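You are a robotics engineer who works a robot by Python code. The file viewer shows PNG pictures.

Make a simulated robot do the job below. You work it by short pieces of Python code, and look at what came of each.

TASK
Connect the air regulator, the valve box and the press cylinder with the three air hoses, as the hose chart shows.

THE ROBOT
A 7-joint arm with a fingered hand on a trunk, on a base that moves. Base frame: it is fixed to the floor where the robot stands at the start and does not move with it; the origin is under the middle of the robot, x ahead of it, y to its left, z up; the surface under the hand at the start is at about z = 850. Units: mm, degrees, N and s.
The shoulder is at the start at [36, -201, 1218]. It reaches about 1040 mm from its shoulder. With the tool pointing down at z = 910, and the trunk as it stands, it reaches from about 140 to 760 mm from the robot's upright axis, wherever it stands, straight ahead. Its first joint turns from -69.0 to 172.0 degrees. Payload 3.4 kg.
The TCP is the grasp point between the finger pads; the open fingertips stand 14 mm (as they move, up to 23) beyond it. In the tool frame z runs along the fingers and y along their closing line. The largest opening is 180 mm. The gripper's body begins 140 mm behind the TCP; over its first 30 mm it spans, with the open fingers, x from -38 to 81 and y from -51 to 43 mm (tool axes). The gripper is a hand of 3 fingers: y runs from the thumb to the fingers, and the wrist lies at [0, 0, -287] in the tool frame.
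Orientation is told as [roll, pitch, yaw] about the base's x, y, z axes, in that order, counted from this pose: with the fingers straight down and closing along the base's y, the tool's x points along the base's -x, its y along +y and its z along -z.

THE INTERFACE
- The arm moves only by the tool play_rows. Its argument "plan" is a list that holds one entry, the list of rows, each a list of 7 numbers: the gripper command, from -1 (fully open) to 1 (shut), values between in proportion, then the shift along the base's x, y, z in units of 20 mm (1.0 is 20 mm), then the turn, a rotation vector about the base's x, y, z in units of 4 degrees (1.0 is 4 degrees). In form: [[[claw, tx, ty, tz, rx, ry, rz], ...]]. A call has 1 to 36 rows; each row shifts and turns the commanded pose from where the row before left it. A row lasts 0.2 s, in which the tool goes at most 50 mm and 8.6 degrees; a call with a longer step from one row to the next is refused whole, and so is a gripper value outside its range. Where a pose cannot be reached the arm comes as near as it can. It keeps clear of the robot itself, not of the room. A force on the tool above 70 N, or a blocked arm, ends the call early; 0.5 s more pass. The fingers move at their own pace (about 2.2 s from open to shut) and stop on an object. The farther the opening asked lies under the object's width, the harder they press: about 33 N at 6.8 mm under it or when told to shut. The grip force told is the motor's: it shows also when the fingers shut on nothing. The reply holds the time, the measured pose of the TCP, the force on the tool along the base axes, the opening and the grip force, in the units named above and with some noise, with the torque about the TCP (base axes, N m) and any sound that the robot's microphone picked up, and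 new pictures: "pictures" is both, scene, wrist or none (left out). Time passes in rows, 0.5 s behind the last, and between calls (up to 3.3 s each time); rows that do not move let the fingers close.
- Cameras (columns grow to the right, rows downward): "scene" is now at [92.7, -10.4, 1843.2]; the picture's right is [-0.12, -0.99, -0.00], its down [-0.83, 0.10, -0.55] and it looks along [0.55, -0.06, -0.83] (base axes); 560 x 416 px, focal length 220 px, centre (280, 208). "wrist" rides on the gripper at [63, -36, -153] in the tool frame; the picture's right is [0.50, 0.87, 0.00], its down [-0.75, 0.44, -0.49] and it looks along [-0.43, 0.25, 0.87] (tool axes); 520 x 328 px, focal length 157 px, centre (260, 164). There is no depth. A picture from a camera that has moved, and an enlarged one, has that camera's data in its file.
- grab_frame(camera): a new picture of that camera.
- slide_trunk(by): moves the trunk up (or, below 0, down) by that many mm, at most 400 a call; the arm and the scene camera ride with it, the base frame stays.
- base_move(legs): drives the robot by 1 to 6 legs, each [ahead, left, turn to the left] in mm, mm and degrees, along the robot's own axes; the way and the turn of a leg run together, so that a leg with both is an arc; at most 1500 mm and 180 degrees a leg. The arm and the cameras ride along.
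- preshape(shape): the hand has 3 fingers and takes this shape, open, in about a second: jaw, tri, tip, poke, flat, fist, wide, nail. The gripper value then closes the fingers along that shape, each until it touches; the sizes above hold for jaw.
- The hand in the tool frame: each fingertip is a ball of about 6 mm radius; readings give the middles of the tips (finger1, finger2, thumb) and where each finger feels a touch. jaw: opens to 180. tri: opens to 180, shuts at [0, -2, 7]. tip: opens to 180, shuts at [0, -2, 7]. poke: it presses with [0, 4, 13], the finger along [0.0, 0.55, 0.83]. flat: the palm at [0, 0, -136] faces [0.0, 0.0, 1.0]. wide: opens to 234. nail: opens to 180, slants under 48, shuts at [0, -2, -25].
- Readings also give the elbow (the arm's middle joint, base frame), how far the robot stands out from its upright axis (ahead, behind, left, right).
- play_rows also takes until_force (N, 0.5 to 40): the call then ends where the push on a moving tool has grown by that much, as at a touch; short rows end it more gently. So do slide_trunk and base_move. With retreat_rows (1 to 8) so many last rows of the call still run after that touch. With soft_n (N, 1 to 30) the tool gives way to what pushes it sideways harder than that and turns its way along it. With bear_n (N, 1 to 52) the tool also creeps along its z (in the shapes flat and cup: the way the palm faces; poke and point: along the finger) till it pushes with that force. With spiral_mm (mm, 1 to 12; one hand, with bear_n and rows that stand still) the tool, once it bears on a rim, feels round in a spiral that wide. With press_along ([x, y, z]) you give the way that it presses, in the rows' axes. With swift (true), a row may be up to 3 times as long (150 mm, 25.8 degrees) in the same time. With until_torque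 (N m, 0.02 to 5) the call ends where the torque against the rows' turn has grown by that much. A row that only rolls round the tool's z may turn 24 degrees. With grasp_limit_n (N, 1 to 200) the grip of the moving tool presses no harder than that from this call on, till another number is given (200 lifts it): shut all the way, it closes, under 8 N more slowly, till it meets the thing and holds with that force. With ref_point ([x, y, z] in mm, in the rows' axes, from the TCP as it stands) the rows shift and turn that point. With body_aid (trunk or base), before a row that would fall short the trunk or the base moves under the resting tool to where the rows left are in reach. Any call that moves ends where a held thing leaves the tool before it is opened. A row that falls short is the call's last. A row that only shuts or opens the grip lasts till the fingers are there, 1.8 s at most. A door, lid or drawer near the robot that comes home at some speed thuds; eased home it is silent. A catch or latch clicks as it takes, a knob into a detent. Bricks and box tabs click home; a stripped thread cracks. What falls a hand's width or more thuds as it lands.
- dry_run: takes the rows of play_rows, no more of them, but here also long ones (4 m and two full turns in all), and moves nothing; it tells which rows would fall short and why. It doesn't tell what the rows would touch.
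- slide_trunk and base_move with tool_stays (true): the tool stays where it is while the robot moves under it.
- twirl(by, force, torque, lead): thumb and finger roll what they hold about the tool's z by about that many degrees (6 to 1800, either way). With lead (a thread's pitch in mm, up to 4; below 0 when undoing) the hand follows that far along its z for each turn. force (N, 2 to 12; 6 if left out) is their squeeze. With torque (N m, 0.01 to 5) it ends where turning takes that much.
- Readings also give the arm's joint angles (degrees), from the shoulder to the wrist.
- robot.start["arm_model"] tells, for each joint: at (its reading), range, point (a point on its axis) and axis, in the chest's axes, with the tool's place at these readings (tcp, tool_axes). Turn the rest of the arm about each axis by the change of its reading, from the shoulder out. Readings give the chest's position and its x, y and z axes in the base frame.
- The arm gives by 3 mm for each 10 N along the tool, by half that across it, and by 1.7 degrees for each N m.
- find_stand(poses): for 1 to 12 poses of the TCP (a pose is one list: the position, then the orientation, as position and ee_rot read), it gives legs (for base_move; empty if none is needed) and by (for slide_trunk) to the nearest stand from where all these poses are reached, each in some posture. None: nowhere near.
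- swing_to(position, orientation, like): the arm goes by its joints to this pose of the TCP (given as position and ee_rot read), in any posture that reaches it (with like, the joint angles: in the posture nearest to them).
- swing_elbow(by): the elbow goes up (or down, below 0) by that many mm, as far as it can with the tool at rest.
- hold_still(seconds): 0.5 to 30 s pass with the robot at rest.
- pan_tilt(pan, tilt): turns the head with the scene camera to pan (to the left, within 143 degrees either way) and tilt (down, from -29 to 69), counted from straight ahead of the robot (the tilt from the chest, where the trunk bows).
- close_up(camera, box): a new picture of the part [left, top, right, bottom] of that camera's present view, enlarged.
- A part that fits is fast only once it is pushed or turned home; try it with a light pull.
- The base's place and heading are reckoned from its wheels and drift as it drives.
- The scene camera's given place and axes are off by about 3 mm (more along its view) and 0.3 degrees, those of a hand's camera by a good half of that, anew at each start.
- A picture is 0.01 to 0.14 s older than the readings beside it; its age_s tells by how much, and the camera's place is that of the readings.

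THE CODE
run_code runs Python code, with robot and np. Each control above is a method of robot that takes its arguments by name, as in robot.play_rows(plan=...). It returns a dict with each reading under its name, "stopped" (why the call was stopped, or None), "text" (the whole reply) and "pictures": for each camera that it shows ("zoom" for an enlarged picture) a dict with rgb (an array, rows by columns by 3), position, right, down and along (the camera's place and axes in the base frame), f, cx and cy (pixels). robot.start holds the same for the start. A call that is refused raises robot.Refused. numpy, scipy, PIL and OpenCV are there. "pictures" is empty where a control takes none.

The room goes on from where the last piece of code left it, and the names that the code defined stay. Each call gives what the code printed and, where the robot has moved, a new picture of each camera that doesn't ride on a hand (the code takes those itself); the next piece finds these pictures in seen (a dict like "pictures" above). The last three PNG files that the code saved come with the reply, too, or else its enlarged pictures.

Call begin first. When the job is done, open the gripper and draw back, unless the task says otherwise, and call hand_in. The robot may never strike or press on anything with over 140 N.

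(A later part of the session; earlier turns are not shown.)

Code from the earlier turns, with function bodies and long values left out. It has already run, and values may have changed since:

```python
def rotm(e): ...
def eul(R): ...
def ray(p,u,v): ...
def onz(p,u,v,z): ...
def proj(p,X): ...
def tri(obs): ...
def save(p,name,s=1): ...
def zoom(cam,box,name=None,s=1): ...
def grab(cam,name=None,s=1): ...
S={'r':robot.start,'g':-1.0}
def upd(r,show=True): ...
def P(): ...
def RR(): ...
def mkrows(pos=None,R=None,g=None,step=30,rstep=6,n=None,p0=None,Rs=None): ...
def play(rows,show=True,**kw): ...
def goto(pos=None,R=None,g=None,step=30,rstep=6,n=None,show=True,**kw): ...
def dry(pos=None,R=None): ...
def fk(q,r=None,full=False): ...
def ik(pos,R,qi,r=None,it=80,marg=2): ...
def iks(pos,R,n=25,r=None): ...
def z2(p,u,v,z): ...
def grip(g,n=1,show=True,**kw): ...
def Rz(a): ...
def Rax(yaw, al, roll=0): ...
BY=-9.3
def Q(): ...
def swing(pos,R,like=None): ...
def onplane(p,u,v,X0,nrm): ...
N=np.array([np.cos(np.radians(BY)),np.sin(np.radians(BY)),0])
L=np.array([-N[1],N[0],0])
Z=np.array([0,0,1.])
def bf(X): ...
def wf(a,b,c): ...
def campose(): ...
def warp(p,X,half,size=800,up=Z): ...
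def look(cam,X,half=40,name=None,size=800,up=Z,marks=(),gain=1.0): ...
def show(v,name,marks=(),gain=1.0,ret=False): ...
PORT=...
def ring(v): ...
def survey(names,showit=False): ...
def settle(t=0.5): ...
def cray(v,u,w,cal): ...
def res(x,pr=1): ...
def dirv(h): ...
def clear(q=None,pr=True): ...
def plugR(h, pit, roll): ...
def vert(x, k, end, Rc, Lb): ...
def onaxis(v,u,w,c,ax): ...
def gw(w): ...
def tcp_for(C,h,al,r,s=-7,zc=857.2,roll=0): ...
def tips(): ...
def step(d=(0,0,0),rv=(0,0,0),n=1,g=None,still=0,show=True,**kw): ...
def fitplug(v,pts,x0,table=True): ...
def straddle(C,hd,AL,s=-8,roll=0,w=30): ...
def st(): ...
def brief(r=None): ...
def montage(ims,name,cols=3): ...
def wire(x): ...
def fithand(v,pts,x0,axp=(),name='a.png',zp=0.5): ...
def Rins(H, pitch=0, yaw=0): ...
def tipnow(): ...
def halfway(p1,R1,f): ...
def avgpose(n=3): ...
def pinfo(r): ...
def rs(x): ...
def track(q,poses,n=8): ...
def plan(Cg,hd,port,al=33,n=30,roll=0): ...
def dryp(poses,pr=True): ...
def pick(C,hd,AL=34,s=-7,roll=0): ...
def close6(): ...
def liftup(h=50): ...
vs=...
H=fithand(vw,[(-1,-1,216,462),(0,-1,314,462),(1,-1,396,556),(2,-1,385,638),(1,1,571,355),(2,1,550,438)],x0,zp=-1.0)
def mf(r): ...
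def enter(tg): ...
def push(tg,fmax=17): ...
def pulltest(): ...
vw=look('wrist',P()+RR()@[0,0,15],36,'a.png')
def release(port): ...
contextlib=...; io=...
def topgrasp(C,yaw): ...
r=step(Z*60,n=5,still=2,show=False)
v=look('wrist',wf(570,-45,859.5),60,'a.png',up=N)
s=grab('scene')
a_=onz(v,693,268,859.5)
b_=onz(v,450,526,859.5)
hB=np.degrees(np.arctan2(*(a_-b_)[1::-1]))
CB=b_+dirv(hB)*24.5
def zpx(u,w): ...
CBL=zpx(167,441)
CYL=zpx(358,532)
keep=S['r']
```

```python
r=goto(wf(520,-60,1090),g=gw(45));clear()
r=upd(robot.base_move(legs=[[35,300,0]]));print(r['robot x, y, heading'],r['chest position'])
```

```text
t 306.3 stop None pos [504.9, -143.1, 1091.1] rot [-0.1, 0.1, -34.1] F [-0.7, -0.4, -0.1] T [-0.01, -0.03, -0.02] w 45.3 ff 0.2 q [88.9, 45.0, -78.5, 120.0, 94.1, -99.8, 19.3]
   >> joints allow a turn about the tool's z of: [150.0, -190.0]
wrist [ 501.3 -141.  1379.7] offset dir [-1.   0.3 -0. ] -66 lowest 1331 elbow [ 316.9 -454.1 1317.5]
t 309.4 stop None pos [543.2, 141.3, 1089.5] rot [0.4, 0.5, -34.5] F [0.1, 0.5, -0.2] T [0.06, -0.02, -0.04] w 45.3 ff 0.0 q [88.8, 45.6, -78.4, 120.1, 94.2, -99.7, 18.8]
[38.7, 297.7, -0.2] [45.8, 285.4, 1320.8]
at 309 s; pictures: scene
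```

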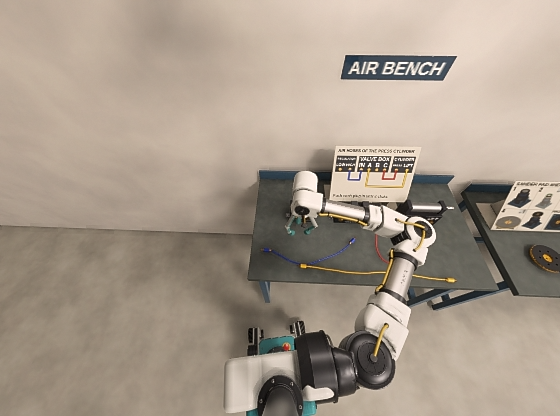

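```python
p,R=tcp_for(CB,hB,34,21)
pu=wf(520,-40,1090)
o=iks(pu,Rax(hB+15,34),30)
for a_ in o[:10]: print('   ',round(a_[0]),a_[1],a_[2])
res_=plan(CB,hB,'IN',n=30)
```

```text
3 [ -39.9  112.5   30.8  141.3 -142.9   87.8  112.7] [ 184.2 -265.3 1421.8]
    2 [ -48.2  106.2   41.7  141.6 -144.6   91.   106.3] [ 170.1 -279.  1382.4]
    2 [ 121.5   77.5 -126.4  141.8 -145.9   93.1  102.1] [ 161.3 -285.2 1355.8]
    2 [ -62.   101.8   57.6  141.8 -146.2   93.5  101. ] [ 159.2 -286.3 1349.2]
    2 [ 137.1   70.5 -145.   141.4 -143.6   89.3  109.8] [ 177.7 -272.3 1404. ]
22 [ -3.   31.1 -24.4 110.6 -30.5 -85.7 -96.5] -> [  -6.5   54.   -23.   113.4  -11.6  -44.2 -109.8] elbow [ 68.1 -98.8 980.2] low 910
22 [  -5.6   16.7  -12.1  109.3  -38.5  -77.7 -109.8] -> [  -9.1   41.1  -12.1  114.5   -5.8  -45.5 -129.3] elbow [ 51.8 -14.7 946.5] low 912
21 [ -0.6  37.2 -30.5 111.3 -26.7 -88.6 -90.4] -> [  -3.7   59.3  -29.1  112.9  -14.   -44.1 -101.5] elbow [  80.7 -131.3 1000.5] low 910
20 [  1.   40.3 -34.  111.7 -24.6 -90.  -87.2] -> [ -1.7  61.8 -32.7 112.7 -15.2 -44.1 -97.4] elbow [  88.4 -146.7 1012.2] low 910
17 [  5.8  46.8 -42.8 112.6 -19.7 -92.6 -79.8] -> [  4.5  66.8 -42.2 112.2 -17.6 -44.4 -88.9] elbow [ 108.3 -177.5 1040.8] low 910
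17 [  5.9  46.9 -43.  112.6 -19.6 -92.6 -79.7] -> [  4.6  66.9 -42.4 112.2 -17.6 -44.4 -88.7] elbow [ 108.7 -178.  1041.4] low 910
at 309 s; pictures: none, as the robot has not moved
```

```python
Ri=Rax(BY,31);p2=PORT['IN']-Ri@np.array([0,-11.5,38.])
way=[(wf(540,-20,1020),Rax(-30,70)),(p+Z*70,Rax(hB+10,42)),(p+Z*30,R),(p,R),(p+Z*45,R),(p2-N*35,Ri),(p2+N*18,Ri)]
dryp(way)
print(track(Q(),way,5))
```

```text
every row is in reach
(np.float64(8.587673917935888), [array([ 81.2,  79.7, -89.4, 133.2,  62.6, -83.4, -94.5]), array([  63.4,   74.9, -103.9,  129.9,   10.3,  -84.7,  -62.1]), array([  58.1,   64. , -106.2,  121.2,    4.8,  -97.2,  -49.1]), array([  56. ,   62.1, -107.4,  117.3,    3.4,  -95.3,  -46.8]), array([  59.1,   65. , -105.6,  123.1,    5.7,  -98.2,  -50.3]), array([  59.9,   79.6, -112.6,  117.9,  -27.2,  -50.8,  -60.5]), array([  62.7,   75.3, -110.9,  111.1,  -21.9,  -46.7,  -62.7])])
at 309 s; pictures: scene
```

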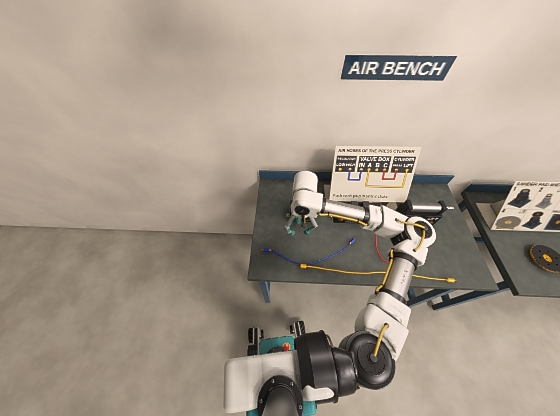

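```python
for p_,R_ in way[:2]:
    r=goto(p_,R_,g=gw(70),step=25,rstep=5,show=False);print(r['stopped'],r['joint angles']);clear()
settle()
def portz(nm,name=None):
    v=look('wrist',PORT[nm],22,name,size=500,marks=[PORT[nm]]);v['X']=PORT[nm];b=ring(v)
    if b: print(nm,'on z=899.8',bf(onz(v,b[1],b[2],899.8)),'on n',bf(onplane(v,b[1],b[2],PORT[nm],N)));OBS2.append((nm,v,b[1],b[2]))
    else: print(nm,'none')
OBS2=[]
for nm in ('IN','A','B'): portz(nm)
r=goto(p+Z*32,R,g=gw(55),show=False);settle();clear()
for nm in ('IN','A','B'): portz(nm)
v=look('wrist',CB,40,'a.png',marks=[CB])
```

```text
None [79.3, 80.1, -88.1, 134.4, 61.6, -82.9, -93.5]
wrist [ 435.6  -50.5 1291.1] offset dir [-0.8  0.5 -0.3] -66 lowest 1209 elbow [ 151.6 -284.2 1302.5]
None [60.4, 74.7, -100.8, 129.8, 9.9, -85.2, -62.5]
wrist [ 384.4   -4.2 1134.9] offset dir [-0.7  0.1 -0.7] -66 lowest 1028 elbow [ 165.8 -271.5 1249.8]
IN on z=899.8 [672.1 -12.9 899.8] on n [670.5 -13.3 901.1]
A on z=899.8 [671.7 -73.3 899.8] on n [670.5 -73.2 900.7]
B on z=899.8 [ 646.2 -127.5  899.8] on n [ 670.5 -135.4  878.1]
wrist [ 398.    35.4 1063.8] offset dir [-0.8 -0.1 -0.6] -66 lowest 959 elbow [ 213.7 -242.9 1207.5]
IN on z=899.8 [674.  -12.4 899.8] on n [670.5 -12.8 901.6]
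A on z=899.8 [673.6 -73.4 899.8] on n [670.5 -72.9 901.4]
B on z=899.8 [ 673.5 -134.4  899.8] on n [ 670.5 -133.1  901.4]
at 318 s; pictures: scene, a.png
```

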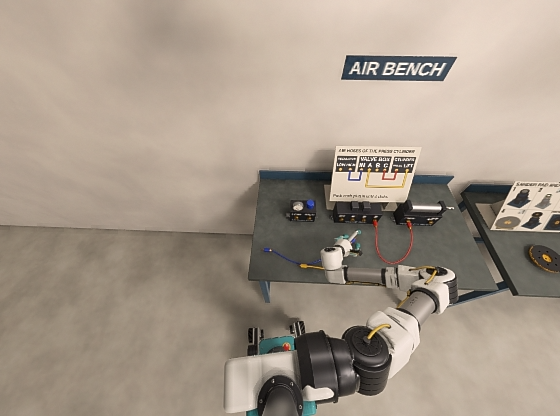

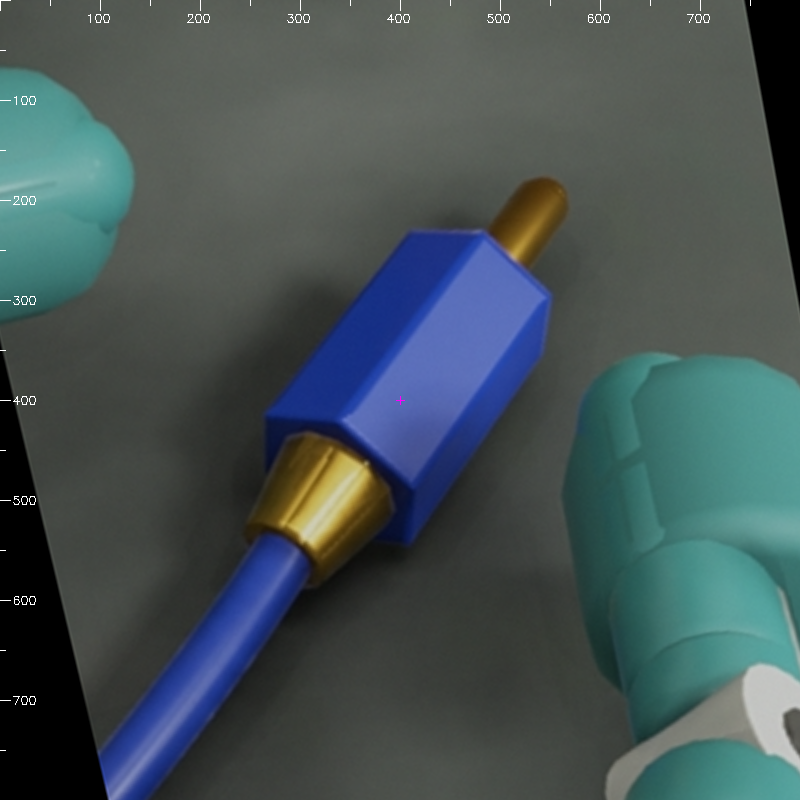

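```python
for k in PORT: PORT[k]=PORT[k]+N*2-L*0.8-Z*0.4
xr=fitplug(v,[(-1,1,411,232),(0,1,484,232),(1,1,550,296),(2,1,543,353),(-1,-1,267,414),(0,-1,343,419),(1,-1,414,484),(2,-1,409,544)],np.r_[CB,hB,0,0])
C=xr[:3].copy();hd=xr[3]
def pick(C,hd,AL=34.5,s=-7,roll=0):
    w=30;p,R=tcp_for(C,hd,AL,w/2+6.4,s=s,roll=roll)
    goto(p+Z*22,R,g=gw(w),show=False);step(still=2,show=False)
    goto(p+Z*7,R,show=False);step(still=2,show=False)
    d=p-P();d[2]=0;step(d,still=1,show=False)
    r=step(-Z*12,n=6,until_force=2,show=False);print('touch',np.round((tips()-C)@Rz(hd),1).tolist(),[l for l in r['text'].split('\n') if l.startswith('touch')])
    r=grip(gw(23),3,show=False)
    r=step(-Z*2.5,n=2,still=3,show=False)
    if r['stopped']: r=step(-Z*2.5,n=2,still=3,show=False)
    brief();print(np.round((tips()-C)@Rz(hd),1).tolist())
pick(C,hd)
close6()
v=look('wrist',C,36,'a.png')
```

```text
plug [ 551.5 -161.9  859.5  -53.7    0.2    2.6] res 2.4
touch [[-7.4, -19.0, -3.3], [-6.6, 17.0, -2.3], [11.2, -0.5, 23.5]] ['touch: [[24.6, 18.2, 7.8], [-19.8, 14.5, 12.1], -]']
t 327.0 P [564.7 -65.6 867.2] w 24.5 ff 0.0 tips [[15.3, 8.5, 7.3], [-16.1, 8.0, 7.9], [0.4, -18.7, 8.2]] ['mean force: [0.03, 0.41, 2.67]', 'touch: [[22.0, 16.7, 7.4], [-22.0, 15.4, 6.4], -]'] 
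[[-6.4, -15.6, -3.5], [-5.7, 15.8, -3.3], [9.8, -0.8, 18.4]]
t 328.4 P [564.  -66.1 866.8] w 17.9 ff 6.1 tips [[13.2, 5.6, 7.3], [-13.3, 5.0, 6.3], [-0.6, -11.7, 6.3]] ['mean force: [0.1, 0.02, 2.12]', 'touch: [[9.1, 5.9, 6.4], [-10.3, 6.2, 6.6], [-0.2, -8.7, 8.5]]'] 
[[-4.9, -14.4, -1.5], [-5.4, 12.1, -0.3], [4.1, -0.7, 13.3]]
at 328 s; pictures: scene, a.png
```

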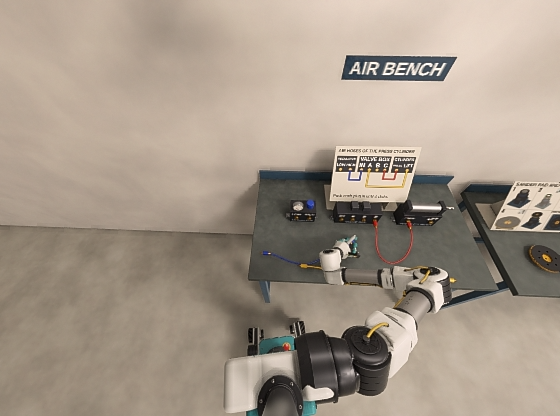

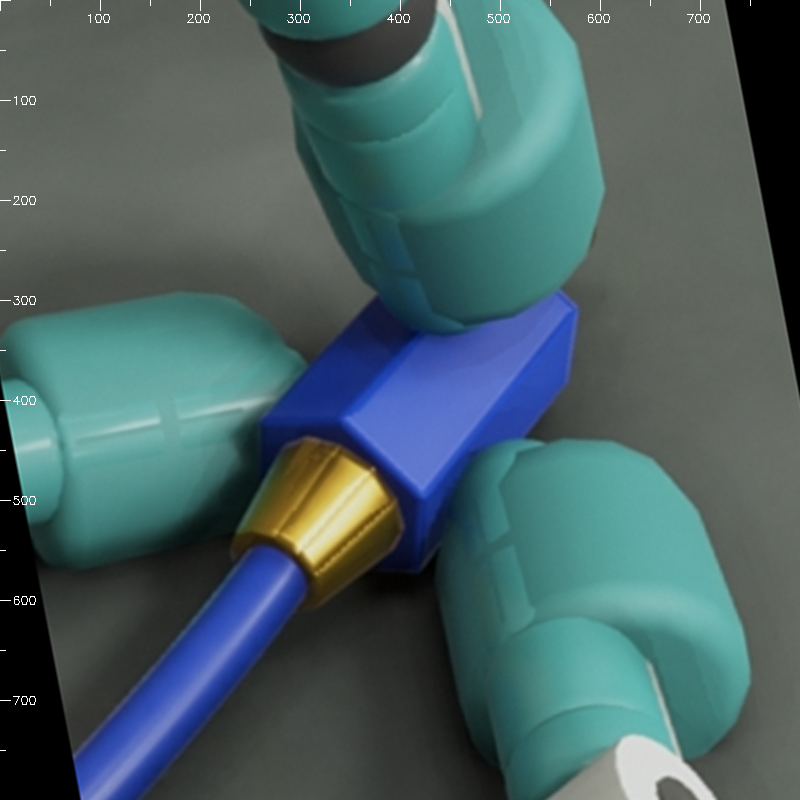

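```python
def carry(port,via=()):
    global H,vw,vs
    H=dict(ax=np.array([0,-0.52,0.854]),tip=np.array([0,-12,38.]),c=np.array([0,3.6,12.4]))
    if not liftup(): return
    Ri=Rins(H);pa=PORT[port]-N*35-Ri@H['tip']
    way=list(via)+[(pa+Z*5,Ri)]
    if 'every row' not in dryp(way): return
    for p_,R_ in way:
        r=goto(p_,R_,step=10,rstep=3.5,show=False);brief();clear()
        if r['stopped']: return
    r=goto(pa,Ri,show=False);settle();brief()
    vw=look('wrist',P()+RR()@[0,0,12],32,'a.png')
    portz(port)
    vs=look('scene',PORT[port]-N*35,60,'b.png',marks=[PORT[port],tipnow()])
carry('IN')
```

```text
t 330.2 P [564.9 -65.2 879. ] w 17.2 ff 6.6 tips [[12.6, 7.7, 7.1], [-14.2, 7.3, 7.3], [-1.1, -11.0, 6.7]] ['touch: [[9.9, 6.8, 6.6], [-9.8, 7.1, 6.6], [-0.1, -7.3, 9.0]]'] 
t 332.6 P [564.5 -66.3 916.9] w 16.2 ff 10.0 tips [[12.6, 7.7, 7.1], [-14.2, 7.3, 7.3], [0.7, -9.0, 6.8]] ['touch: [[9.7, 6.7, 7.2], [-10.4, 7.2, 7.6], [-0.5, -6.1, 7.7]]'] 
every row is in reach
t 335.7 P [598.2 -12.6 913.7] w 15.2 ff 10.2 tips [[12.6, 7.7, 7.1], [-13.0, 7.6, 6.1], [-0.1, -10.5, 6.0]] ['touch: [[9.7, 6.6, 6.9], [-9.4, 7.7, 6.8], [0.0, -5.9, 7.4]]'] 
wrist [ 345.9  -69.  1065. ] offset dir [-0.5 -0.4 -0.8] -66 lowest 953 elbow [ 129.2 -284.1 1256.5]
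t 336.9 P [600.7 -12.9 910.1] w 15.2 ff 10.0 tips [[12.6, 7.7, 7.1], [-13.0, 7.6, 6.1], [-0.1, -10.5, 6.0]] ['mean force: [0.35, 0.06, -0.33]', 'touch: [[8.3, 7.3, 7.1], [-10.2, 8.3, 7.0], [0.4, -6.2, 8.0]]'] 
IN on z=899.8 [671.8 -12.3 899.8] on n [672.5 -12.1 899.4]
at 337 s; pictures: scene, a.png, b.png
```

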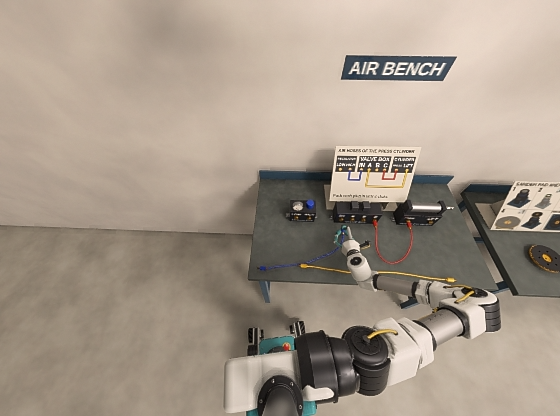

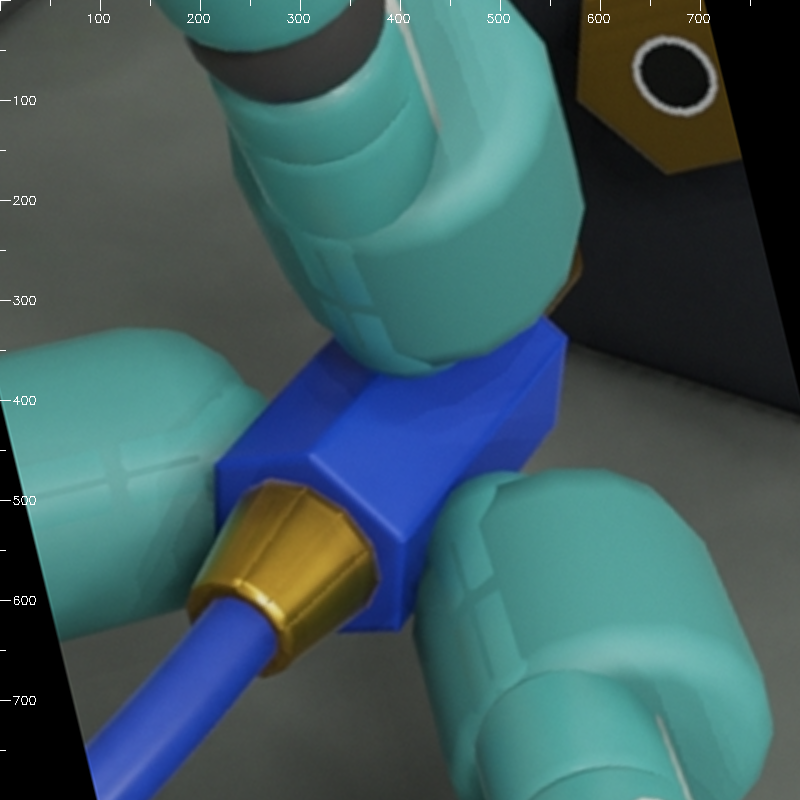

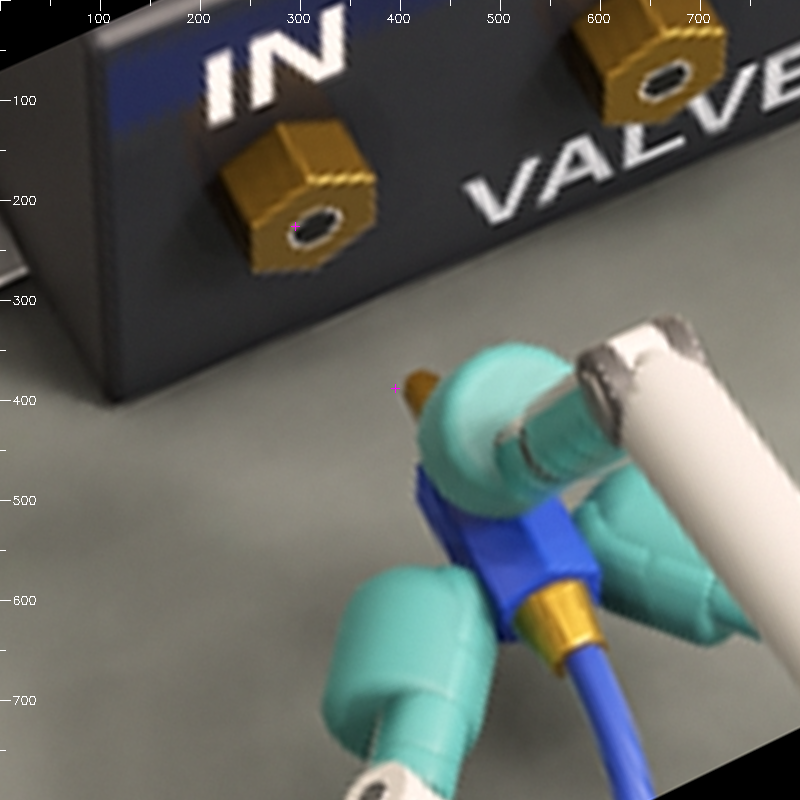

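```python
def insert(port,pts,ringpx,zp=-0.5):
    global H
    x0=np.r_[vw['P']+vw['R']@H['c'],BY,0,0]
    H=fithand(vw,pts,x0,zp=zp,name='a.png')
    pv=onplane(vw,*ringpx,PORT[port],N);print('port in same view',bf(pv),'tip',bf(tipnow()))
    tg=pv.copy();tg[2]=(pv[2]+899.8)/2
    d=enter(tg)
    if d>2.5:
        ok=push(tg);print('snap' if ok else 'NO SNAP');return ok
    return False
ok=insert('IN',[(-1,-1,216,465),(0,-1,312,456),(1,-1,404,541),(2,-1,398,631),(1,1,567,340),(2,1,555,426)],(675,76))
look('wrist',P()+RR()@[0,0,15],36,'b.png');
```

```text
plug [ 599.4 -111.5  900.3  -10.8   -0.7    2.6] sc 0.999 res 1.6 pinch in plug [-7.3  0.2 -0.3] thumb [ 1.4  1.  15.6]
 tool: c [ 0.1  3.6 12.8] ax [0.023, -0.512, 0.859] alpha 30.8 tip [  0.8 -11.7  38.5]
port in same view [672.5 -12.1 899.4] tip [639.6 -13.8 900. ]
err [-0.7 -0.   0.2]
tip [668.  -11.5 898.8] F [-0.2  0.2 -0.4] w 15.2 ff 10.3 ['touch: [[9.4, 6.8, 6.6], [-10.0, 8.6, 7.1], [-0.1, -6.1, 7.7]]']
tip [670.7 -11.8 900. ] F [-0.   0.4 -0.5] w 15.2 ff 9.5 ['touch: [[9.4, 6.4, 7.4], [-9.6, 7.5, 7.3], [0.3, -6.1, 7.7]]']
tip [672.8 -12.2 899.1] F [ 0.7 -0.  -0.7] w 15.2 ff 9.8 ['touch: [[9.1, 7.1, 7.1], [-9.6, 7.0, 6.4], [0.6, -6.2, 8.2]]']
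tip [674.  -12.  899.5] F [-0.7 -0.6 -0.5] w 15.2 ff 9.9 ['touch: [[8.5, 6.6, 6.9], [-9.5, 7.6, 7.8], [0.0, -5.5, 7.9]]']
tip [676.8 -10.6 898.7] F [-3.1 -0.2 -0.2] w 15.6 ff 10.0 ['touch: [[8.2, 8.7, 6.9], [-9.8, 8.2, 7.0], [0.0, -6.0, 7.9]]']
depth 4.3
tip [676.9 -11.1 900. ] F [-4.5 -0.6  0.2] w 15.2 ff 14.2 ['touch: [[9.2, 7.0, 6.7], [-10.1, 7.8, 7.8], [-0.4, -5.4, 8.4]]']
tip [681.  -12.4 899.8] F [-3.6 -0.5  0.8] w 15.3 ff 14.0 ['touch: [[9.4, 8.0, 7.2], [-9.9, 8.0, 7.2], [0.5, -4.7, 8.0]]']
tip [682.5 -10.7 901. ] F [-4.3 -0.8  0.5] w 15.3 ff 14.1 ['touch: [[9.2, 7.5, 6.8], [-9.8, 8.4, 7.3], [-0.2, -4.7, 8.2]]']
tip [683.3 -11.7 900.1] F [-6.9 -0.2  0.7] w 15.3 ff 14.4 ['touch: [[9.5, 8.0, 7.1], [-10.0, 7.1, 7.3], [-0.2, -3.9, 8.0]]']
tip [684.1 -10.3 898.9] F [-9.1 -0.5  1.9] w 15.8 ff 14.0 ['touch: [[8.9, 7.8, 6.9], [-10.0, 8.8, 6.8], [-0.7, -4.4, 7.3]]']
tip [684.4 -12.  899.3] F [-10.8  -0.1   1.6] w 15.8 ff 14.5 ['touch: [[8.9, 9.3, 7.0], [-10.4, 8.9, 6.9], [-0.2, -4.4, 8.1]]']
tip [684.8 -12.  899.2] F [-11.5  -0.2   1.5] w 15.8 ff 13.6 ['touch: [[9.5, 8.8, 7.3], [-9.6, 8.6, 6.8], [0.0, -4.2, 8.6]]']
tip [689.6 -11.8 901. ] F [-11.8  -0.2   1.8] w 15.8 ff 14.3 ['touch: [[8.9, 9.0, 6.3], [-10.1, 9.0, 7.2], [0.5, -3.3, 7.6]]', 'heard: snap']
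snap
at 353 s; pictures: scene, a.png, b.png
```

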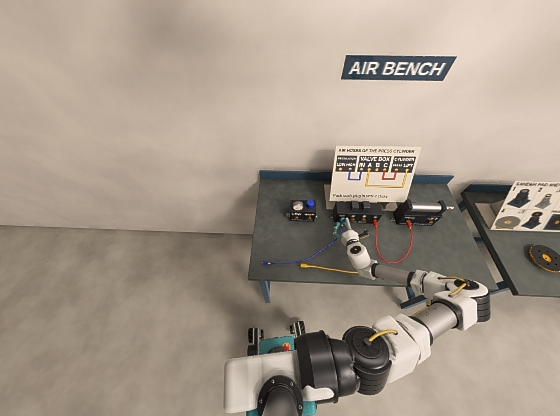

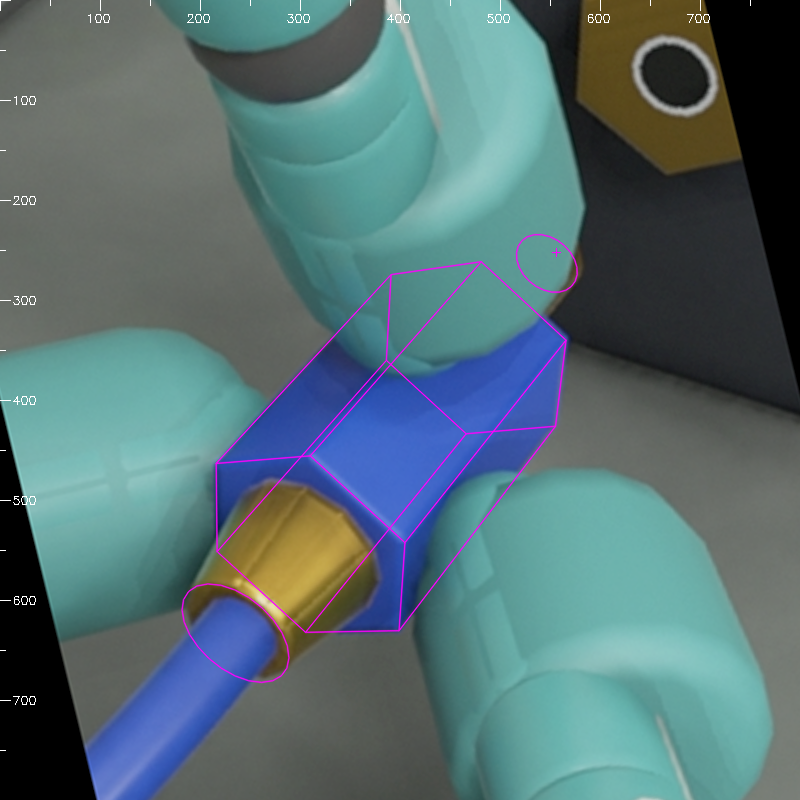

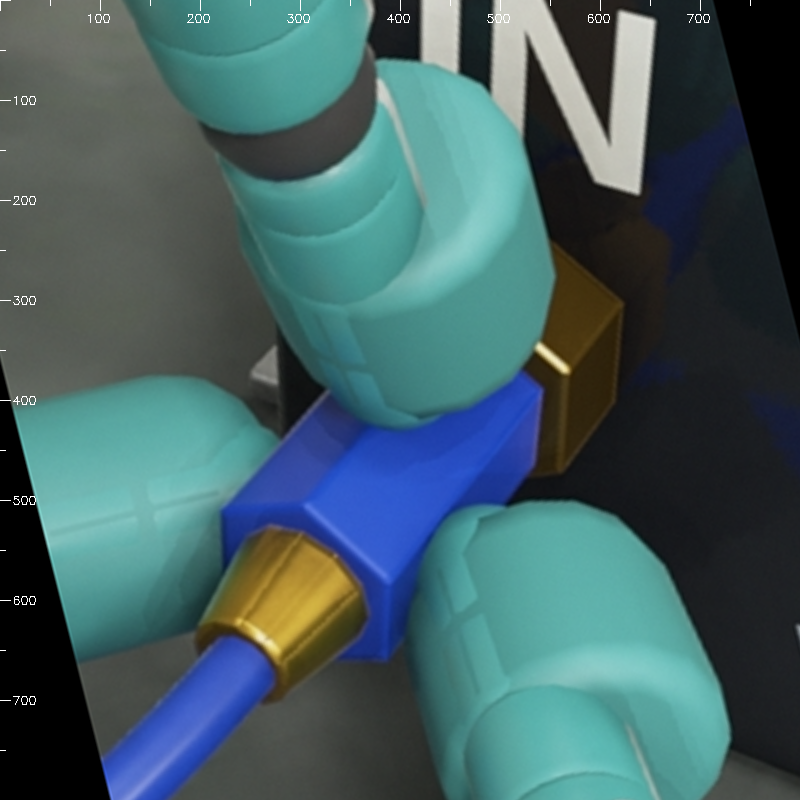

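```python
r=step(-N*6,n=3,still=1,show=False);pinfo(r)
pulltest()
vv=release('IN')
r=step(-N*30+Z*90,n=5,show=False);print(r['joint angles'])
s=grab('scene');zs=zoom('scene',[240,195,380,299],'b.png',2)
```

```text
tip [687.7 -12.8 899. ] F [-0.4  0.2 -0.1] w 15.1 ff 14.1 ['touch: [[8.9, 9.4, 6.4], [-10.2, 8.9, 6.8], [0.6, -3.5, 7.2]]']
tip [688.1 -12.3 899.3] F [2.6 1.1 0.2] w 15.3 ff 14.1 ['touch: [[8.5, 8.8, 7.3], [-10.7, 7.9, 6.5], [0.5, -3.8, 8.7]]']
tip [686.8 -13.1 900.1] F [ 7.2  0.8 -1. ] w 15.2 ff 14.4 ['touch: [[9.4, 7.6, 6.7], [-10.2, 8.9, 7.2], [0.0, -4.7, 8.0]]']
tip [662.2 -11.4 913.2] F [-0.4  0.   0.6] w 46.0 ff 0.1 []
[63.9, 89.6, -104.5, 130.7, -13.9, -48.5, -76.0]
at 362 s; pictures: scene, a.png, b.png
```

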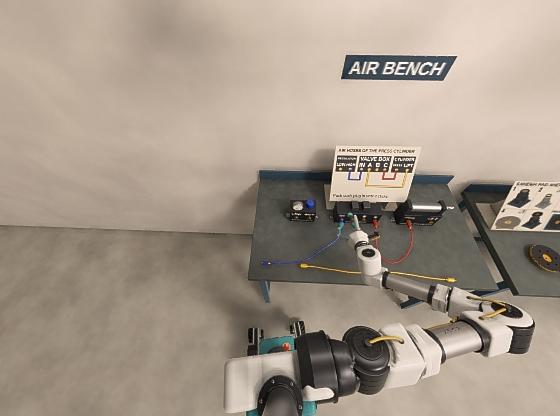

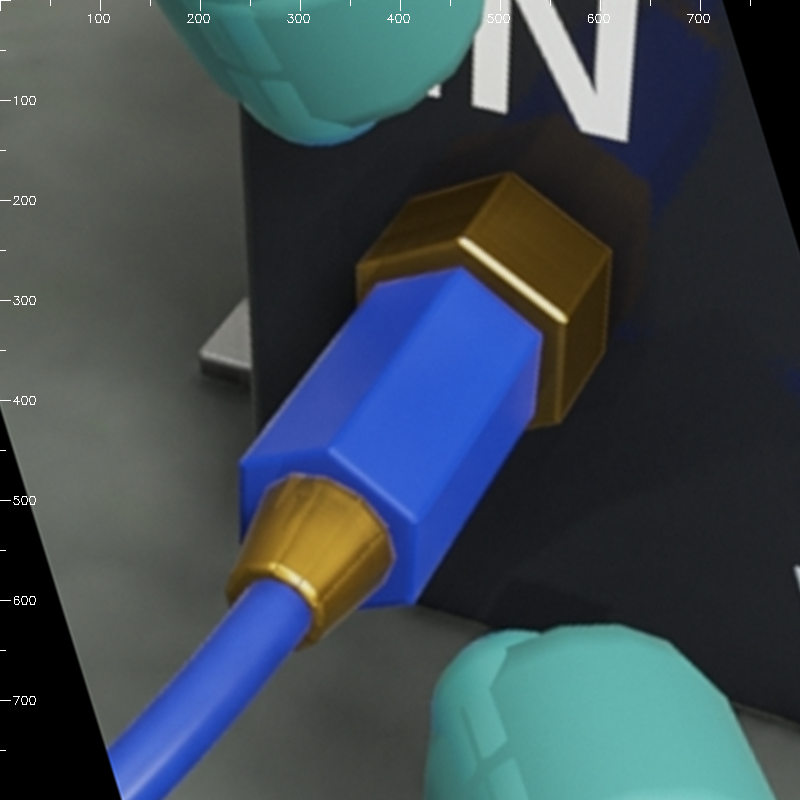

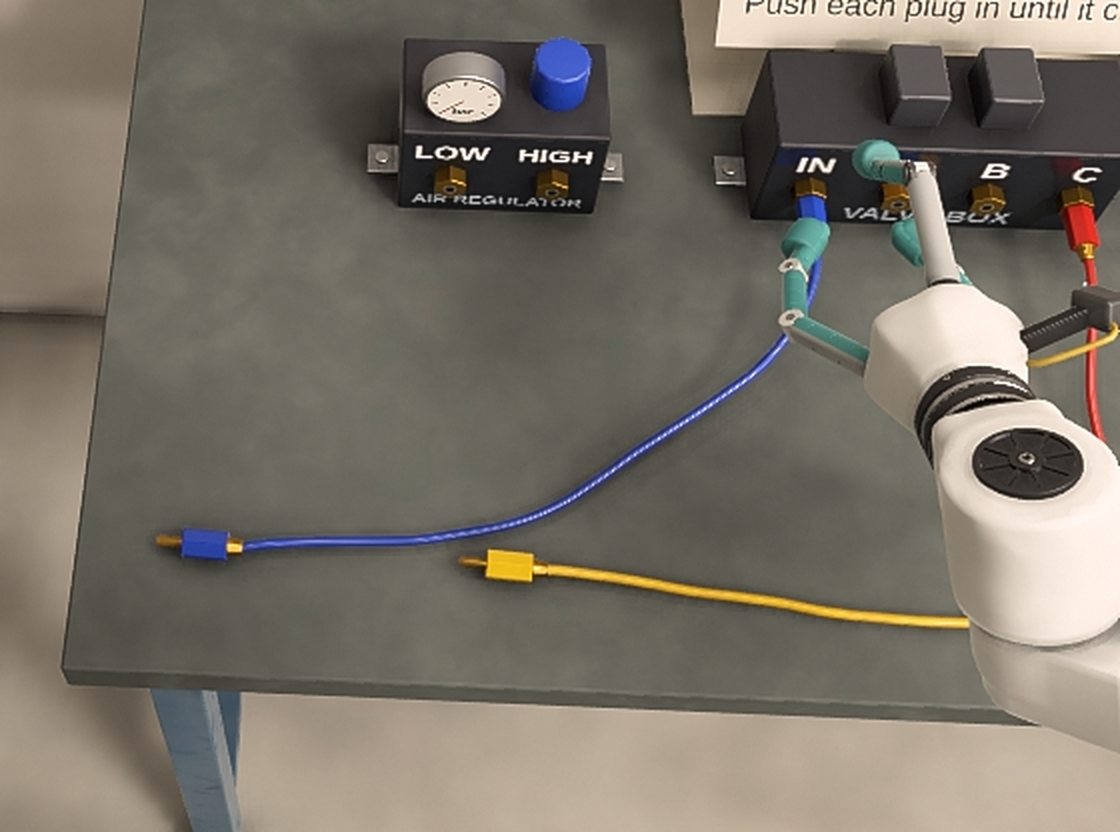

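```python
a_=z2(zs,157,540,859.5);b_=z2(zs,244,547,859.5);hd=np.degrees(np.arctan2(*(a_-b_)[1::-1]));Cg=b_+dirv(hd)*24.5;print(bf(Cg),hd)
p,R=tcp_for(Cg,hd,34.5,21)
Ri=Rax(BY,31);p2=PORT['HIGH']-Ri@np.array([0,-11.5,38.])
way=[(wf(560,150,1000),Rax(35,38)),(p+Z*80,R),(p+Z*30,R),(p,R),(p+Z*45,R),(p2-N*35,Ri),(p2+N*18,Ri)]
dryp(way)
print(track(Q(),way,5))
```

```text
[428.1 383.5 859.5] 78.1897172987357
every row is in reach
(np.float64(2.0), [array([  71.6,   84.1, -104.3,  131.1,   25.7,  -21.2, -131.7]), array([  86.1,   56.9, -125.7,  128.7,   51.6,   -7. , -169.9]), array([  76.8,   55.3, -122.2,  123.2,   46.5,   -5. , -170. ]), array([  72. ,   53.9, -120.7,  119.4,   43.8,   -3.4, -170. ]), array([  79.7,   55.8, -123.7,  124.8,   46.4,   -5.3, -168.5]), array([  11.2,   44.5,  -51.7,  119.7,  -21.9,  -68.5, -102.4]), array([  17.1,   42.3,  -51.1,  112.7,  -17.2,  -65. , -104.8])])
at 362 s; pictures: scene
```

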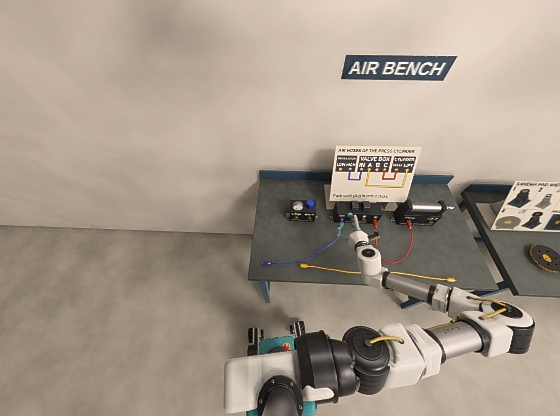

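```python
r=goto(*way[0],g=gw(60),step=25,rstep=5,show=False);print(r['stopped'],r['joint angles']);clear();settle()
portz('HIGH');portz('LOW')
for p_,R_ in way[1:3]:
    r=goto(p_,R_,g=gw(55),step=25,rstep=5,show=False);print(r['stopped'],r['joint angles'],P()-p_);clear()
settle()
dryp(way[3:])
v=look('wrist',Cg,40,'a.png',marks=[Cg])
```

```text
None [68.5, 84.8, -100.7, 132.0, 26.5, -21.7, -132.8]
wrist [ 388.4  -72.4 1180.2] offset dir [-0.8  0.3 -0.6] -66 lowest 1079 elbow [ 115.  -290.3 1286.9]
HIGH on z=899.8 [672.  162.5 899.8] on n [672.5 163.  899. ]
LOW on z=899.8 [672.4 232.7 899.8] on n [672.  232.1 900.5]
None [89.3, 56.1, -131.2, 127.5, 35.5, -3.3, -154.4] [ 0.8  0.5 -0.5]
wrist [ 432.    73.4 1114.2] offset dir [-0.9 -0.1 -0.4] -66 lowest 1031 elbow [ 290.6 -215.5 1289.5]
None [77.8, 55.2, -125.1, 122.0, 31.2, -2.6, -155.4] [-0.4  1.5 -0.4]
wrist [ 430.6   73.3 1062.9] offset dir [-0.9 -0.  -0.3] -66 lowest 981 elbow [ 287.6 -210.5 1244.4]
every row is in reach
at 369 s; pictures: scene, a.png
```

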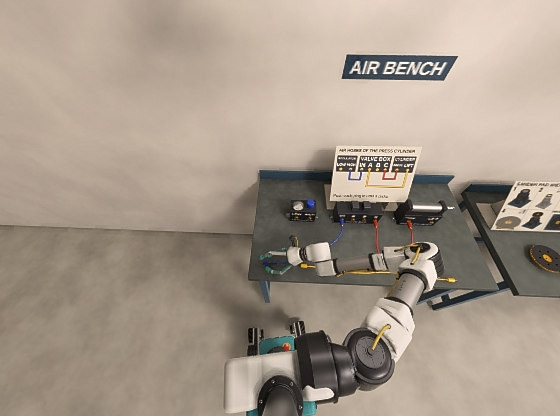

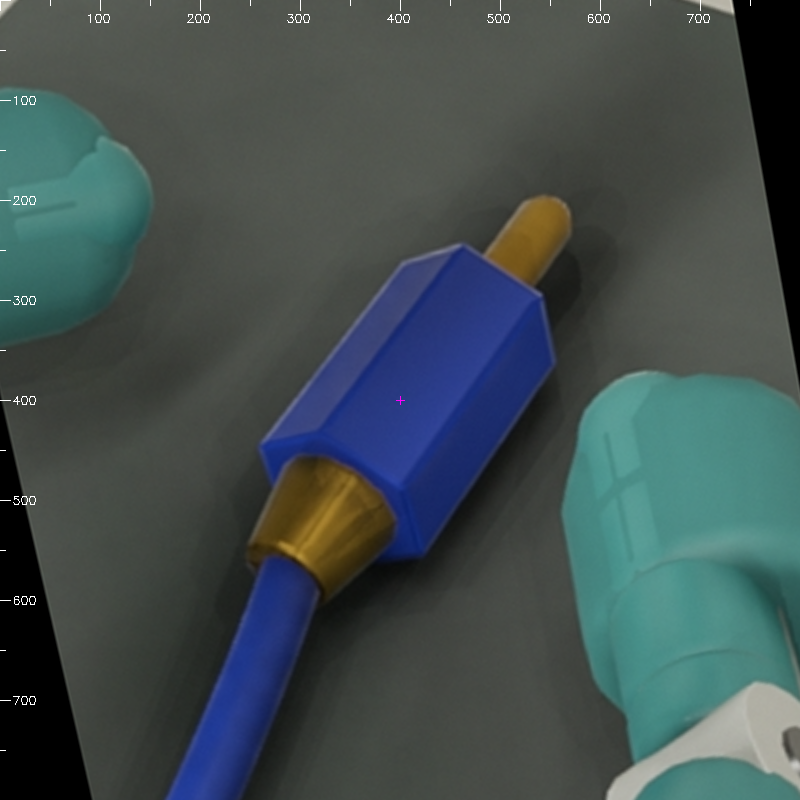

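```python
PORT['HIGH']=wf(672.2,162.8,899.7)
xr=fitplug(v,[(-1,1,402,262),(0,1,464,243),(1,1,541,294),(2,1,555,363),(-1,-1,261,446),(0,-1,322,428),(1,-1,404,487),(2,-1,422,556)],np.r_[Cg,hd,0,-10])
C=xr[:3].copy();hd=xr[3]
pick(C,hd);print(Q())
close6()
v=look('wrist',C,36,'a.png')
```

```text
plug [485.8 309.4 859.5  77.5  -0.  -12.8] res 2.3
touch [[-6.8, -20.2, -1.9], [-6.4, 17.9, -2.9], [11.9, -0.6, 24.1]] ['touch: [[22.9, 17.4, 9.6], [-26.2, 17.6, 7.0], -]']
t 380.3 P [430.3 375.3 868.5] w 23.6 ff 0.0 tips [[14.7, 7.5, 6.9], [-16.2, 8.2, 6.6], [0.4, -17.9, 7.2]] ['mean force: [-0.56, -0.19, 5.76]', 'touch: [[22.0, 15.6, 7.0], [-21.8, 16.4, 6.9], -]'] 
[[-7.0, -16.2, -1.0], [-7.5, 14.7, -1.6], [7.5, -1.8, 19.8]]
[  70.6   54.5 -121.   117.8   28.3   -1.5 -156. ]
t 381.3 P [431.  375.5 866.9] w 15.3 ff 6.3 tips [[13.0, 6.2, 6.4], [-13.8, 6.0, 7.2], [0.4, -12.5, 7.1]] ['mean force: [-0.19, -0.51, 4.33]', 'touch: [[9.2, 5.5, 7.3], [-10.1, 4.6, 6.0], [0.5, -8.6, 9.1]]'] 
[[-6.4, -15.1, -1.3], [-5.6, 11.7, -1.7], [4.7, -2.5, 13.7]]
at 381 s; pictures: scene, a.png
```

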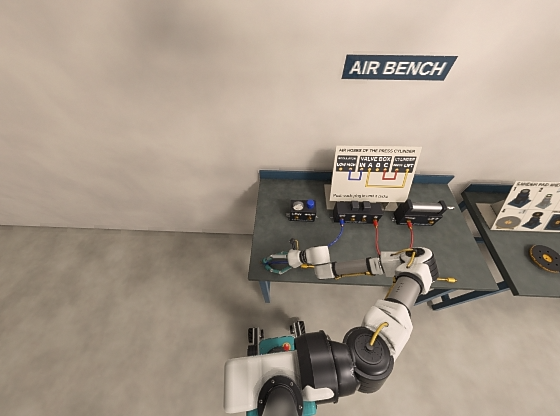

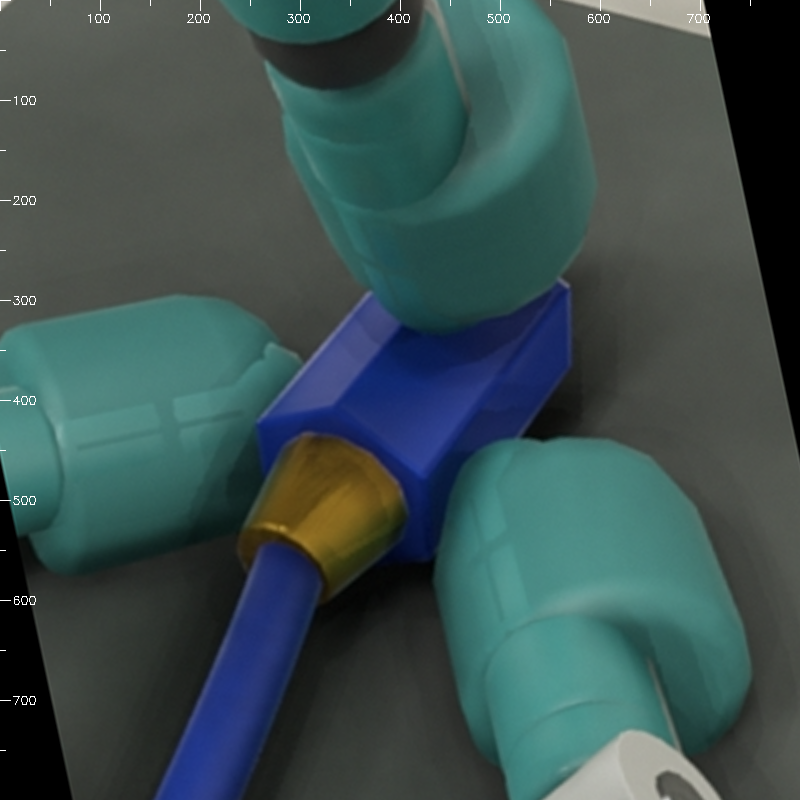

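```python
carry('HIGH',via=[(wf(555,320,915),Rax(BY+60,33))])
```

```text
t 382.9 P [430.8 376.5 875.3] w 14.2 ff 6.0 tips [[12.4, 6.3, 7.7], [-13.8, 6.0, 7.2], [0.0, -10.3, 7.2]] ['touch: [[9.4, 5.2, 6.7], [-9.8, 6.3, 6.1], [-0.7, -8.6, 9.8]]'] 
t 385.2 P [431.  377.1 914.5] w 14.1 ff 9.7 tips [[13.5, 7.6, 7.3], [-13.3, 6.5, 7.1], [-0.4, -10.2, 6.3]] ['touch: [[9.0, 5.9, 7.1], [-9.8, 6.2, 6.9], [-0.5, -6.2, 8.2]]'] 
every row is in reach
t 388.5 P [553.8 316.9 913.3] w 14.0 ff 9.9 tips [[11.5, 7.2, 6.8], [-13.3, 6.5, 7.1], [-0.4, -10.2, 6.3]] ['touch: [[8.7, 8.0, 6.9], [-9.7, 6.8, 6.4], [0.0, -5.5, 8.4]]'] 
wrist [ 440.5   38.2 1071.9] offset dir [-0.8  0.1 -0.6] -66 lowest 968 elbow [ 217.7 -230.2 1176.7]
t 392.7 P [600.1 165.1 916.8] w 15.2 ff 10.3 tips [[11.5, 7.2, 6.8], [-13.3, 6.5, 7.1], [-0.4, -10.2, 6.3]] ['touch: [[9.3, 6.9, 7.1], [-10.0, 7.6, 6.7], [0.3, -6.6, 8.1]]'] 
wrist [ 373.1  105.3 1069. ] offset dir [-0.5  0.2 -0.9] -66 lowest 953 elbow [ 161.6 -187.1 1073.7]
t 394.1 P [598.8 162.3 909.9] w 15.2 ff 10.3 tips [[11.5, 7.2, 6.8], [-13.3, 6.5, 7.1], [-0.4, -10.2, 6.3]] ['mean force: [-0.19, 0.4, -0.44]', 'touch: [[8.8, 7.2, 7.1], [-9.6, 5.9, 7.1], [-0.1, -5.6, 7.4]]'] 
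HIGH on z=899.8 [673.8 163.9 899.8] on n [672.2 163.4 900.8]
at 394 s; pictures: scene, a.png, b.png
```

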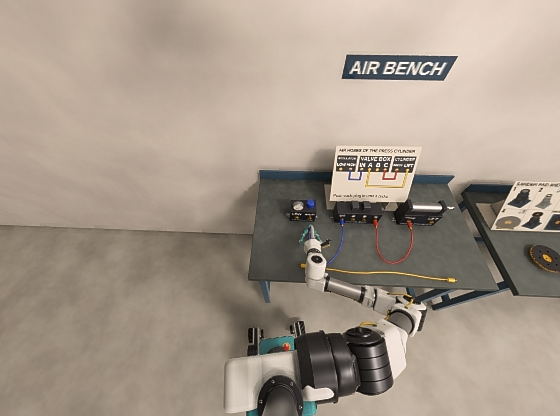

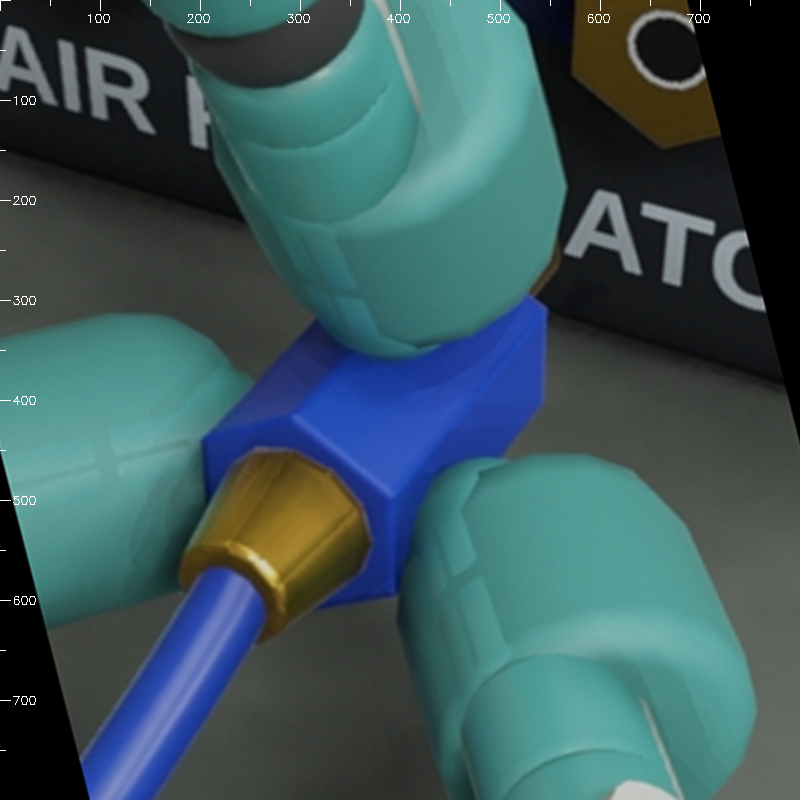

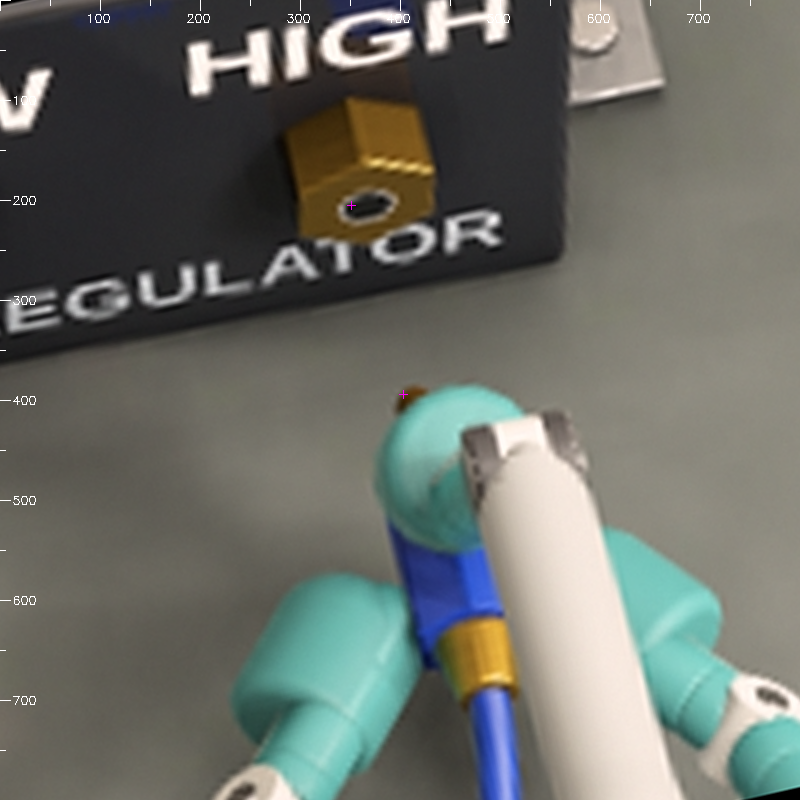

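```python
ok=insert('HIGH',[(-1,-1,203,440),(0,-1,292,414),(1,-1,391,497),(2,-1,394,595),(1,1,547,309),(2,1,544,403)],(671,51),zp=0)
look('wrist',P()+RR()@[0,0,15],36,'b.png');
```

```text
plug [628.   63.4 900.6 -10.5  -3.7  -3.4] sc 1.004 res 2.2 pinch in plug [-8.2  0.9  0.3] thumb [-0.9 -0.4 15.7]
 tool: c [ 0.1  3.3 14.4] ax [0.018, -0.462, 0.887] alpha 27.5 tip [  0.7 -10.6  41. ]
port in same view [672.2 163.2 900.8] tip [639.4 161.5 897.8]
err [-0.9 -1.4  0.4]
err [1.8 0.4 0.5]
tip [667.6 163.5 901.4] F [-0.1  0.5 -0.4] w 15.2 ff 10.1 ['touch: [[8.9, 7.5, 6.5], [-10.3, 5.9, 6.6], [0.1, -6.3, 8.0]]']
tip [670.2 161.9 901.1] F [ 0.5 -0.2 -0.4] w 15.2 ff 10.2 ['touch: [[8.9, 6.7, 7.0], [-9.9, 4.7, 7.3], [0.6, -5.7, 7.8]]']
tip [670.9 162.8 900.4] F [ 0.1  0.2 -0.1] w 15.2 ff 10.1 ['touch: [[9.5, 6.9, 7.1], [-9.9, 5.4, 6.6], [0.6, -6.3, 7.5]]']
tip [673.2 162.1 900.4] F [-0.9 -0.2 -0.1] w 15.2 ff 10.0 ['touch: [[9.4, 7.0, 7.5], [-10.6, 6.4, 7.0], [-0.1, -6.2, 7.8]]']
tip [676.5 162.7 899.8] F [-1.2 -0.7 -0.5] w 15.2 ff 9.8 ['touch: [[8.9, 7.3, 7.2], [-9.8, 5.9, 7.7], [0.5, -6.3, 7.3]]']
tip [677.1 162.7 900.3] F [-3.9 -0.6 -0.4] w 15.2 ff 9.9 ['touch: [[9.1, 7.3, 7.6], [-9.9, 6.4, 6.8], [-1.0, -5.8, 8.8]]']
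depth 4.9
tip [678.9 161.8 901.6] F [-4.6 -0.1 -0.4] w 13.9 ff 13.1 ['touch: [[9.0, 8.2, 7.0], [-9.5, 7.8, 6.7], [0.1, -5.2, 7.8]]']
tip [681.8 160.8 901.4] F [-3.9 -0.4 -0.1] w 13.8 ff 13.9 ['touch: [[9.2, 8.1, 7.4], [-9.3, 7.4, 6.7], [-0.6, -4.8, 7.9]]']
tip [684.1 162.7 901.1] F [-5.8 -1.  -0.5] w 13.8 ff 14.3 ['touch: [[8.7, 8.3, 6.9], [-10.1, 6.9, 6.6], [0.2, -4.6, 7.6]]']
tip [684.1 163.5 900.1] F [-6.9 -0.7  0.3] w 14.0 ff 13.8 ['touch: [[8.8, 7.5, 7.0], [-10.3, 6.7, 7.1], [0.1, -4.8, 8.0]]']
tip [686.6 161.6 899.7] F [-9.  -0.   0.4] w 14.3 ff 13.9 ['touch: [[8.9, 8.0, 6.9], [-9.8, 7.6, 6.6], [0.5, -5.3, 8.1]]']
tip [685.6 163.6 900. ] F [-11.3  -0.7   0.4] w 14.3 ff 13.6 ['touch: [[9.0, 8.2, 7.6], [-10.1, 7.8, 7.2], [-0.6, -4.0, 6.2]]']
tip [687.5 163.  900.6] F [-12.6  -1.2   0.8] w 16.0 ff 14.3 ['touch: [[8.9, 10.0, 5.9], [-10.3, 8.6, 5.5], [-0.6, -3.2, 7.7]]']
tip [691.6 163.  900.7] F [-10.1  -0.7   1.1] w 15.8 ff 13.3 ['touch: [[9.3, 10.2, 5.1], [-10.1, 9.4, 5.5], [-1.1, -3.1, 7.4]]', 'heard: snap']
snap
at 412 s; pictures: scene, a.png, b.png
```

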